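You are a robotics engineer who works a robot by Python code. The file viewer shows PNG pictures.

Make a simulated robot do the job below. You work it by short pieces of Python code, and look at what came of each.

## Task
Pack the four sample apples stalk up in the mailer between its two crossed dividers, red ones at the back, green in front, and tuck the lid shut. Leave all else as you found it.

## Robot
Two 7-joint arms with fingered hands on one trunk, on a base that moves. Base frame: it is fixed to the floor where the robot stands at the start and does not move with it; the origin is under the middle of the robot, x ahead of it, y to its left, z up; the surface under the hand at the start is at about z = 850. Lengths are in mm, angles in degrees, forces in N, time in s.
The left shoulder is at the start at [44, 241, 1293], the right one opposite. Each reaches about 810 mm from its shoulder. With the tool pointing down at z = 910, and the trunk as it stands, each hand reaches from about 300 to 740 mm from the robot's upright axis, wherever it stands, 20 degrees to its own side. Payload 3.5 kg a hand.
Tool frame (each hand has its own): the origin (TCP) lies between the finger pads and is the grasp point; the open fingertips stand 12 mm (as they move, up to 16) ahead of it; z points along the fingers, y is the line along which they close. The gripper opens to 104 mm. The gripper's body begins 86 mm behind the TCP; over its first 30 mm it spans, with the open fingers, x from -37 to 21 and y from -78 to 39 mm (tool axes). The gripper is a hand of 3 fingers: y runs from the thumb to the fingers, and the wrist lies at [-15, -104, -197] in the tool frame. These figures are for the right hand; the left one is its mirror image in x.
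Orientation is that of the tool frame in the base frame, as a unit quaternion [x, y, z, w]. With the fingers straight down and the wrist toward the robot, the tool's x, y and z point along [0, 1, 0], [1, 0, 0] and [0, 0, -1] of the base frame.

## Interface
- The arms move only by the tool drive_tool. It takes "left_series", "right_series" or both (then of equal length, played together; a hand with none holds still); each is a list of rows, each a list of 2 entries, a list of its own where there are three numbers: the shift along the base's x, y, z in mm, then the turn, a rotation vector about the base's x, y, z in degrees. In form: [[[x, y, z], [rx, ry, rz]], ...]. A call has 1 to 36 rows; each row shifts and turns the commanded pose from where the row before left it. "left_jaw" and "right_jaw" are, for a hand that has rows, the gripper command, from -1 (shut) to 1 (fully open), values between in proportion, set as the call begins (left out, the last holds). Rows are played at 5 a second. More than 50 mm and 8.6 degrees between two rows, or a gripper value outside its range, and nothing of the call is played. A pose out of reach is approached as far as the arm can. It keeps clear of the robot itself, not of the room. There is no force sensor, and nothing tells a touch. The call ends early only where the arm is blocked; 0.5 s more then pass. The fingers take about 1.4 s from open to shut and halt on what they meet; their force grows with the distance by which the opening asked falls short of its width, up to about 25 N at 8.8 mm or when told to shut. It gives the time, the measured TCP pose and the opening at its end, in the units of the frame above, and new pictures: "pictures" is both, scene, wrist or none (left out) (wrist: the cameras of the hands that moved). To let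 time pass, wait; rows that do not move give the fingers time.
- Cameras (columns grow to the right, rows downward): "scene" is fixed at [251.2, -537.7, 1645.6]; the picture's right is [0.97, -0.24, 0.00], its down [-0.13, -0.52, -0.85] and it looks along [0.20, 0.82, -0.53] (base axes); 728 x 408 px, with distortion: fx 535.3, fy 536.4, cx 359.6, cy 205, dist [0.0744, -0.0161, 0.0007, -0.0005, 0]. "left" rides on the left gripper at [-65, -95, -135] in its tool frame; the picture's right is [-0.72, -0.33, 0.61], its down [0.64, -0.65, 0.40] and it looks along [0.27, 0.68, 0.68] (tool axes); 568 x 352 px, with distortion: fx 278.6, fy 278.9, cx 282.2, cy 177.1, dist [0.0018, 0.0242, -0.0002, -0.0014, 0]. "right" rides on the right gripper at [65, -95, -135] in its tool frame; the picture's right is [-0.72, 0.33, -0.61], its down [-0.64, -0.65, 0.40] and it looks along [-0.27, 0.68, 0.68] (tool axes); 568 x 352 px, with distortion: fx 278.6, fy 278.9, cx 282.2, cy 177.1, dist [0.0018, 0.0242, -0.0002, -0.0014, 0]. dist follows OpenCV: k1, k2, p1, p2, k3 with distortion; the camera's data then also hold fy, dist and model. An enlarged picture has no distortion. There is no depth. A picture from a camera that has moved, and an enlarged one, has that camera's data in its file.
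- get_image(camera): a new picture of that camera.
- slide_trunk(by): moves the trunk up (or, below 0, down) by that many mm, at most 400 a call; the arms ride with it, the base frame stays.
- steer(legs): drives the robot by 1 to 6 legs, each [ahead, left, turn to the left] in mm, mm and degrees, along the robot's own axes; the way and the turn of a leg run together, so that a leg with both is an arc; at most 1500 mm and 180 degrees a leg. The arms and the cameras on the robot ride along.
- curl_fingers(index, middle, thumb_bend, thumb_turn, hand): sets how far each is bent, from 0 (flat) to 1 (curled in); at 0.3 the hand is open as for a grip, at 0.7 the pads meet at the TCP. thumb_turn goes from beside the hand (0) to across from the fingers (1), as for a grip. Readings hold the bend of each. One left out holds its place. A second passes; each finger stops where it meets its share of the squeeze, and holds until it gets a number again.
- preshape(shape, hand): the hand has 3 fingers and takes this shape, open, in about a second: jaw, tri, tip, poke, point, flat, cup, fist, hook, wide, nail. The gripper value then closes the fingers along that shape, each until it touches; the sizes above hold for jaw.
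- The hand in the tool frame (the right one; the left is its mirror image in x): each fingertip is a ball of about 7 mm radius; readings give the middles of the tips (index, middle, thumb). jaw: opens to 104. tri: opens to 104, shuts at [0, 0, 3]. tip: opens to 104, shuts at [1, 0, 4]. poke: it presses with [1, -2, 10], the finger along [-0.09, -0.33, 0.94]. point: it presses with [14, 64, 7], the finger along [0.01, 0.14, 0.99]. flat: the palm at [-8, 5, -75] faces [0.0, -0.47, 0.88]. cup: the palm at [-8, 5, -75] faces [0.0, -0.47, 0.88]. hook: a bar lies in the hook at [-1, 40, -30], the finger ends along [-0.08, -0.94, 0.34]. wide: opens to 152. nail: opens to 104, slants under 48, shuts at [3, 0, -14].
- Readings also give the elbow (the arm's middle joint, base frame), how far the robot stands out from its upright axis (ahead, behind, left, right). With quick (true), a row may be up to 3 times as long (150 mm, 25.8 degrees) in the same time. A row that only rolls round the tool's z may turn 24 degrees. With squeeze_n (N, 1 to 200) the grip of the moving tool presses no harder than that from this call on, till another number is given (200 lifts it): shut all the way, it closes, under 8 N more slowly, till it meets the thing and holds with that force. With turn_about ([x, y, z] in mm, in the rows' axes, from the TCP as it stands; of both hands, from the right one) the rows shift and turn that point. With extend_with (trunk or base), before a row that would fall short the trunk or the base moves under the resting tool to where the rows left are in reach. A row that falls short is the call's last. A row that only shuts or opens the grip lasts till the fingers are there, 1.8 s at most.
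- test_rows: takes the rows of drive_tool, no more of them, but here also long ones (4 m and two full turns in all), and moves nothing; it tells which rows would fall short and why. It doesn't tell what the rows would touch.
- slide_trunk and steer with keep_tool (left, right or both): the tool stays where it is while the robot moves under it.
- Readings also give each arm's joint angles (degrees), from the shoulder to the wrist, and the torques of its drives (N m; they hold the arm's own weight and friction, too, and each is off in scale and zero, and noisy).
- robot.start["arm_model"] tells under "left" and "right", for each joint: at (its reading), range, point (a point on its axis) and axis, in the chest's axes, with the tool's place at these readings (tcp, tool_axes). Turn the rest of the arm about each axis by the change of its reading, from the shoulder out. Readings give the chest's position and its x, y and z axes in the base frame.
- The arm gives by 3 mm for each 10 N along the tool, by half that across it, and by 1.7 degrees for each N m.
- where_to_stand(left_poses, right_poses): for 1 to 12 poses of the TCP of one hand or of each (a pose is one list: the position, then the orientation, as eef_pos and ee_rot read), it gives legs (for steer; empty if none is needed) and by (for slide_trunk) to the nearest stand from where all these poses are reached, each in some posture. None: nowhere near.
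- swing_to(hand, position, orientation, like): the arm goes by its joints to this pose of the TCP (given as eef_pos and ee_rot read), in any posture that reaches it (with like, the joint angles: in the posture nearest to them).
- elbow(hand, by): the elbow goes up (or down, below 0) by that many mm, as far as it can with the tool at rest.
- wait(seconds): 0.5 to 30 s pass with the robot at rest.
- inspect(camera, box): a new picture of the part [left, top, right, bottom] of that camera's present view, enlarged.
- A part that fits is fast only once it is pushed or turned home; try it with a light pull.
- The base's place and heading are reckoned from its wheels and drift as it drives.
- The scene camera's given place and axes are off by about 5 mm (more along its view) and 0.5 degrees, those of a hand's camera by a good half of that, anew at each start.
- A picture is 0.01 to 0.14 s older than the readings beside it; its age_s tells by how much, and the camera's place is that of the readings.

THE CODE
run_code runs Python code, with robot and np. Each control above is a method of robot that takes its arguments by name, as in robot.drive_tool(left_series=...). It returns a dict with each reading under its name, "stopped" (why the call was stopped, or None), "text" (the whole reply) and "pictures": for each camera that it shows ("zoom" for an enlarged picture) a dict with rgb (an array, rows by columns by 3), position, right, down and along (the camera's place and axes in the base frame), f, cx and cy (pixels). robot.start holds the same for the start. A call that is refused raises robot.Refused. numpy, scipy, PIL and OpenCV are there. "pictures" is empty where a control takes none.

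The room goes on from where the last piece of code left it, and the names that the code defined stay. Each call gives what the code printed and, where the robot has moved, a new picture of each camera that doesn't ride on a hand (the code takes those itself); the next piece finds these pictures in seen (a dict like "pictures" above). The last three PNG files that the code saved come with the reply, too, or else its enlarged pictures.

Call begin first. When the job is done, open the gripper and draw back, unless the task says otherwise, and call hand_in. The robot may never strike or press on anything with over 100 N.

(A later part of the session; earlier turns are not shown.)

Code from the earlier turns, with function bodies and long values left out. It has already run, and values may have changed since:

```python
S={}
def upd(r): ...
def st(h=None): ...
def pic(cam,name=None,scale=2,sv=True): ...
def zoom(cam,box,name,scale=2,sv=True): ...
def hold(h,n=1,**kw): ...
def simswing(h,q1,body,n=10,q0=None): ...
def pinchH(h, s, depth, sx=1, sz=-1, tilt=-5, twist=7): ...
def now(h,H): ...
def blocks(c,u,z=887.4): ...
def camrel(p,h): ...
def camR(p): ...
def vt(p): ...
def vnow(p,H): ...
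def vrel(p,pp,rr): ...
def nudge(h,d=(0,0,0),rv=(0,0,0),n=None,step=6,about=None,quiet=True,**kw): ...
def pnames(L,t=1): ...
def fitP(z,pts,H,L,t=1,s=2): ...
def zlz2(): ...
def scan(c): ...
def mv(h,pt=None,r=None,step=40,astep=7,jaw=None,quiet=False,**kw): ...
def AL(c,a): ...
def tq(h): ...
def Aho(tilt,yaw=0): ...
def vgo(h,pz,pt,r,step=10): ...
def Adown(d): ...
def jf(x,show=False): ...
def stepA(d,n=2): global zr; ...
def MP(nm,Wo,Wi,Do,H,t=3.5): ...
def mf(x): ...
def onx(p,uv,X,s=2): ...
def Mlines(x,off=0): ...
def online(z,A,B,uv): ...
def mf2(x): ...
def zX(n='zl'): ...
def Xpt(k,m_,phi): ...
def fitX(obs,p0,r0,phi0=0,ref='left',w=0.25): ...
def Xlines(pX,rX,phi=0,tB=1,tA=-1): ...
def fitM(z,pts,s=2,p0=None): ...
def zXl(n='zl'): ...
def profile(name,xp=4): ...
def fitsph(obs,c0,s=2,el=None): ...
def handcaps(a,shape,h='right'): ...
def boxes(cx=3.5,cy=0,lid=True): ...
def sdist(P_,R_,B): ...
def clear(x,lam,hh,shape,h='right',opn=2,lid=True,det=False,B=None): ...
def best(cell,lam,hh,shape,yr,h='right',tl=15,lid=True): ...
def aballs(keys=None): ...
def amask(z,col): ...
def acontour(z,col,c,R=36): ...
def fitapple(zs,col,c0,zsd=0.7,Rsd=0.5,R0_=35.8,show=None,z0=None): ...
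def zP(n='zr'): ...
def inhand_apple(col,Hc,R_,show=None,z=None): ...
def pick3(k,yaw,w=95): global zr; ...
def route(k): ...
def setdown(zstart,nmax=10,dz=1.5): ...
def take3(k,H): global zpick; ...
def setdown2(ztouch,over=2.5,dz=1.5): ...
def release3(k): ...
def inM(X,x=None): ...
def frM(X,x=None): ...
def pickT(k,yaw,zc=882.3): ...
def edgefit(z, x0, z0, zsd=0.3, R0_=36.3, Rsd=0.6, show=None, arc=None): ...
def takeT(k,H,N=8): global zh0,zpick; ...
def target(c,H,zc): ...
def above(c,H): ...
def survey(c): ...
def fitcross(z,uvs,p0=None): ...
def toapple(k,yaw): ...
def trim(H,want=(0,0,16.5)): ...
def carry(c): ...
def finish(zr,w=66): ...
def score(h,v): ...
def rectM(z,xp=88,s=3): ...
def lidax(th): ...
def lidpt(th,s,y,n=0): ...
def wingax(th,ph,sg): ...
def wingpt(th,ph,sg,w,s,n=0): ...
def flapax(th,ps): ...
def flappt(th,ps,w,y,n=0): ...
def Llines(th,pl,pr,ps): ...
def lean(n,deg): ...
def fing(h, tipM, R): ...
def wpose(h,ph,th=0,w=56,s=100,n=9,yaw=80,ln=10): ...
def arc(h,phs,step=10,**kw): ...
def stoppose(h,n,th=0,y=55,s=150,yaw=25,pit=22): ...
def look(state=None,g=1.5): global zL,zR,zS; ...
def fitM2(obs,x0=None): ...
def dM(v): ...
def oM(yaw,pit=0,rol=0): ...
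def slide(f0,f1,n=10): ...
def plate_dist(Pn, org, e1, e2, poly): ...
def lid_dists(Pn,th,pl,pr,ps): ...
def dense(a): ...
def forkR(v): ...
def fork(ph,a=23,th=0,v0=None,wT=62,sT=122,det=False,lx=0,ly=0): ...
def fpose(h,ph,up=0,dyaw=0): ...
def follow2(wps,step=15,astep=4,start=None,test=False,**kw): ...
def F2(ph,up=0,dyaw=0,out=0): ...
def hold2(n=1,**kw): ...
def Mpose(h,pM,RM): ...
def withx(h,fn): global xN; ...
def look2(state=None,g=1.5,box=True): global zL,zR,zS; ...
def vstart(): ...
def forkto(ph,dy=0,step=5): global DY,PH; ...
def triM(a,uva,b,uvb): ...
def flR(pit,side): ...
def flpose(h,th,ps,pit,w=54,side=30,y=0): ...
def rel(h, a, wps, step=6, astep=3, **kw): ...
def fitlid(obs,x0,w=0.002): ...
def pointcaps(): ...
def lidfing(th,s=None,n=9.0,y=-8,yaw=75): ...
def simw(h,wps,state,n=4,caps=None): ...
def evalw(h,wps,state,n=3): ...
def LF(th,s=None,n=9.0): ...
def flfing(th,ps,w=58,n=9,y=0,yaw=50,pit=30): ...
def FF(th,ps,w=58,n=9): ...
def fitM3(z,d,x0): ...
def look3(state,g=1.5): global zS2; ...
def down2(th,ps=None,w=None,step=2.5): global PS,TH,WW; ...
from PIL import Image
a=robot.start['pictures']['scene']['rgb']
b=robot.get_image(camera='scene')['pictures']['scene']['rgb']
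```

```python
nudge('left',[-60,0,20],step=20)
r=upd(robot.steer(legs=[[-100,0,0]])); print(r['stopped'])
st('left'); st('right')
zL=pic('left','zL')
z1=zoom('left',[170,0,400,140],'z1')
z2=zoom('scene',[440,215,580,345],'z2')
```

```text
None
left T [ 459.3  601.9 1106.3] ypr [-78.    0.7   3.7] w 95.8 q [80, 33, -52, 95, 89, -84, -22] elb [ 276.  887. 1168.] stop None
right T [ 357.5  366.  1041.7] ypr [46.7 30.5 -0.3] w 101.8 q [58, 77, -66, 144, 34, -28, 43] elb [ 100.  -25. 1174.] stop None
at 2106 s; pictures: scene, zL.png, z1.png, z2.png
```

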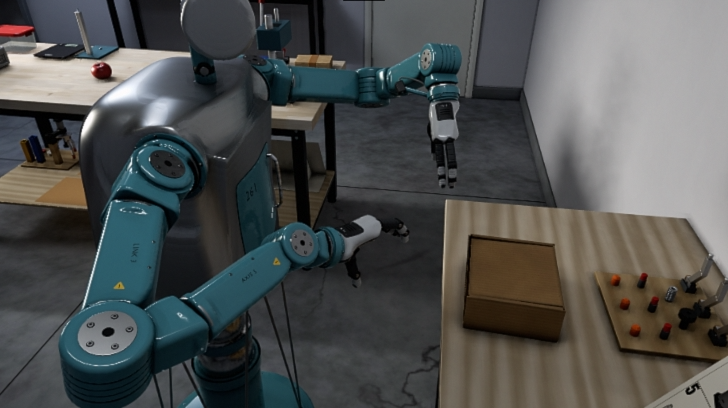

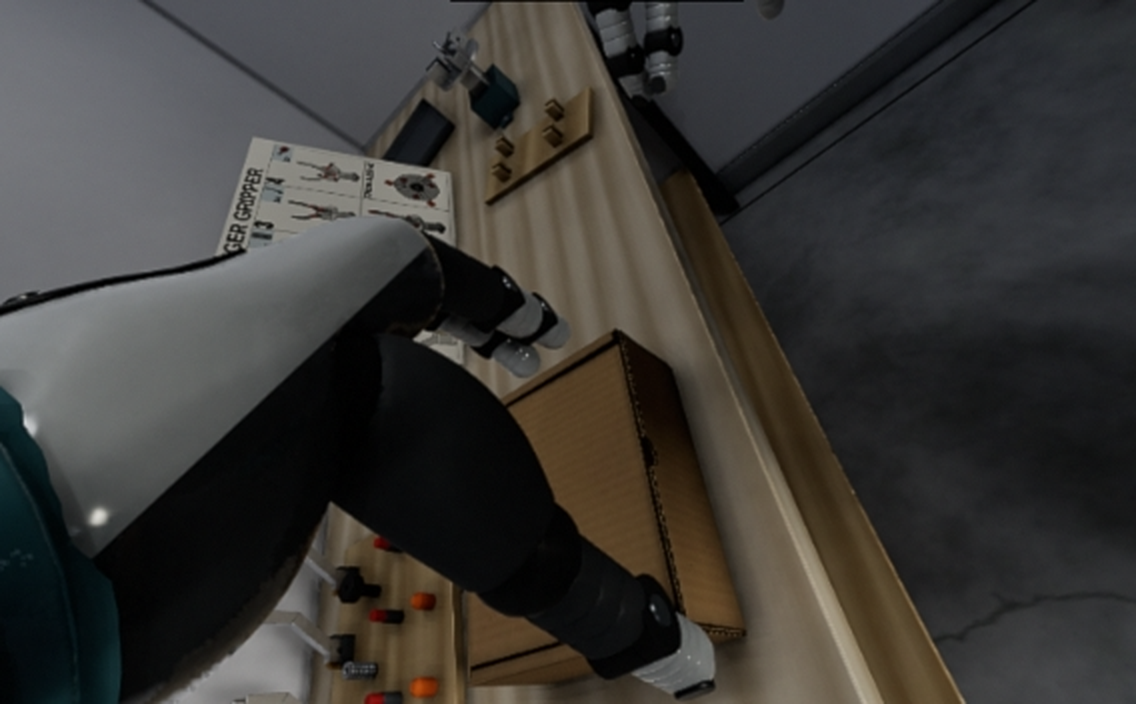

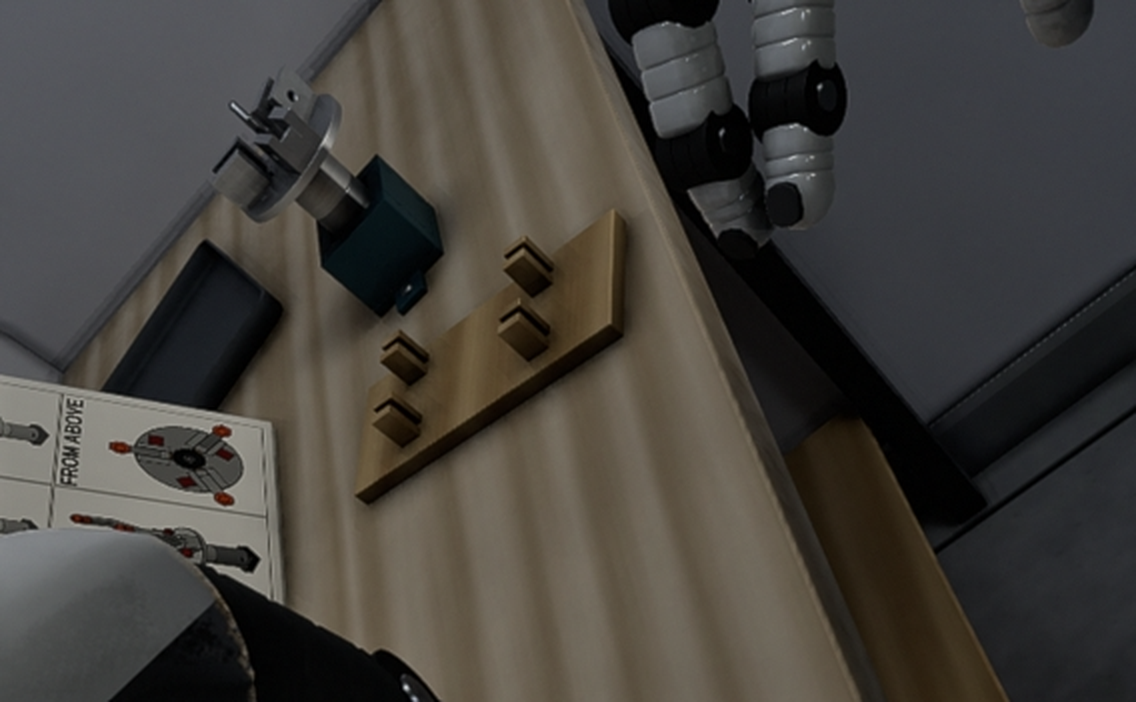

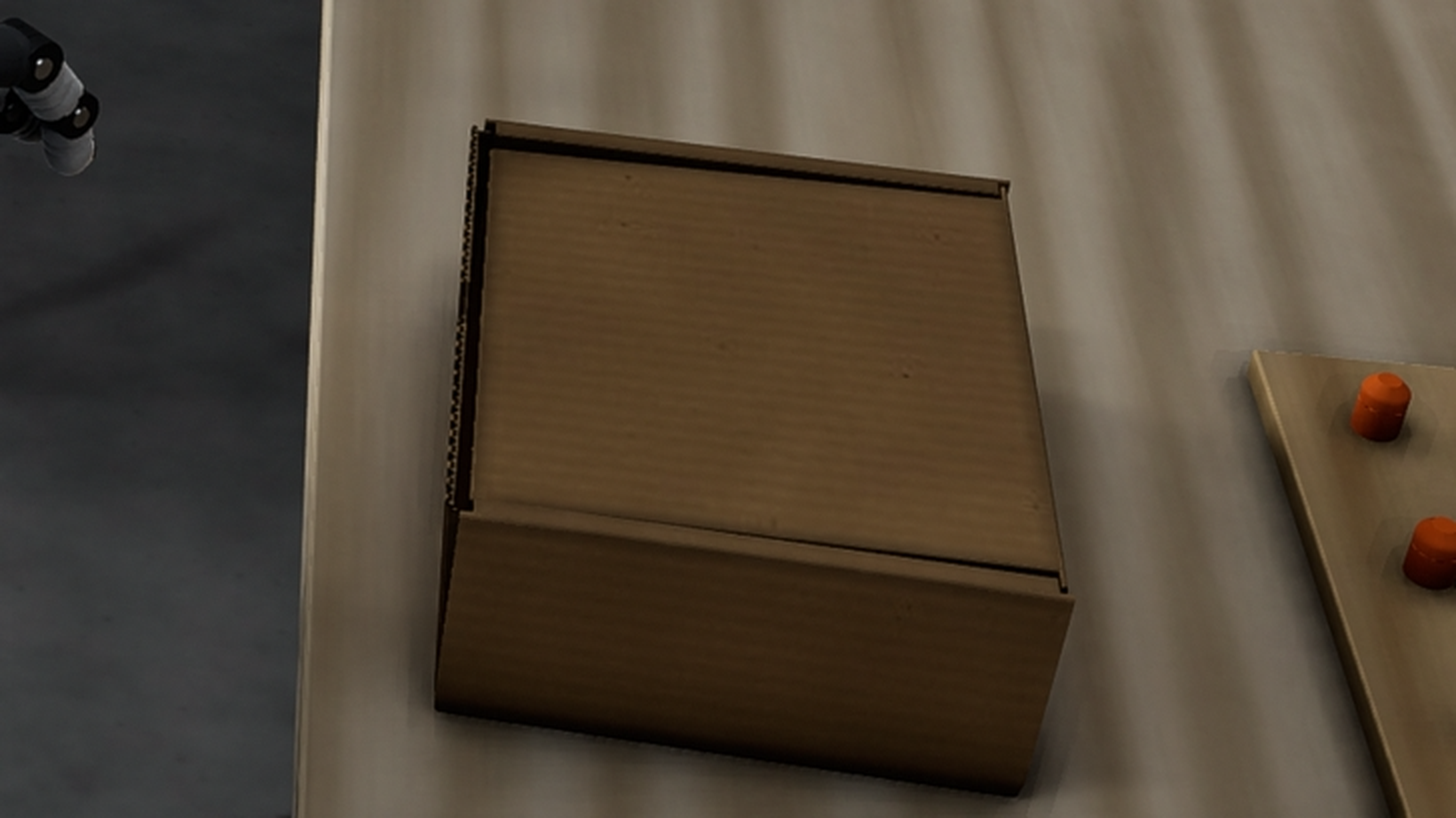

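Request:
hand_in()

```text
Handed in.
```

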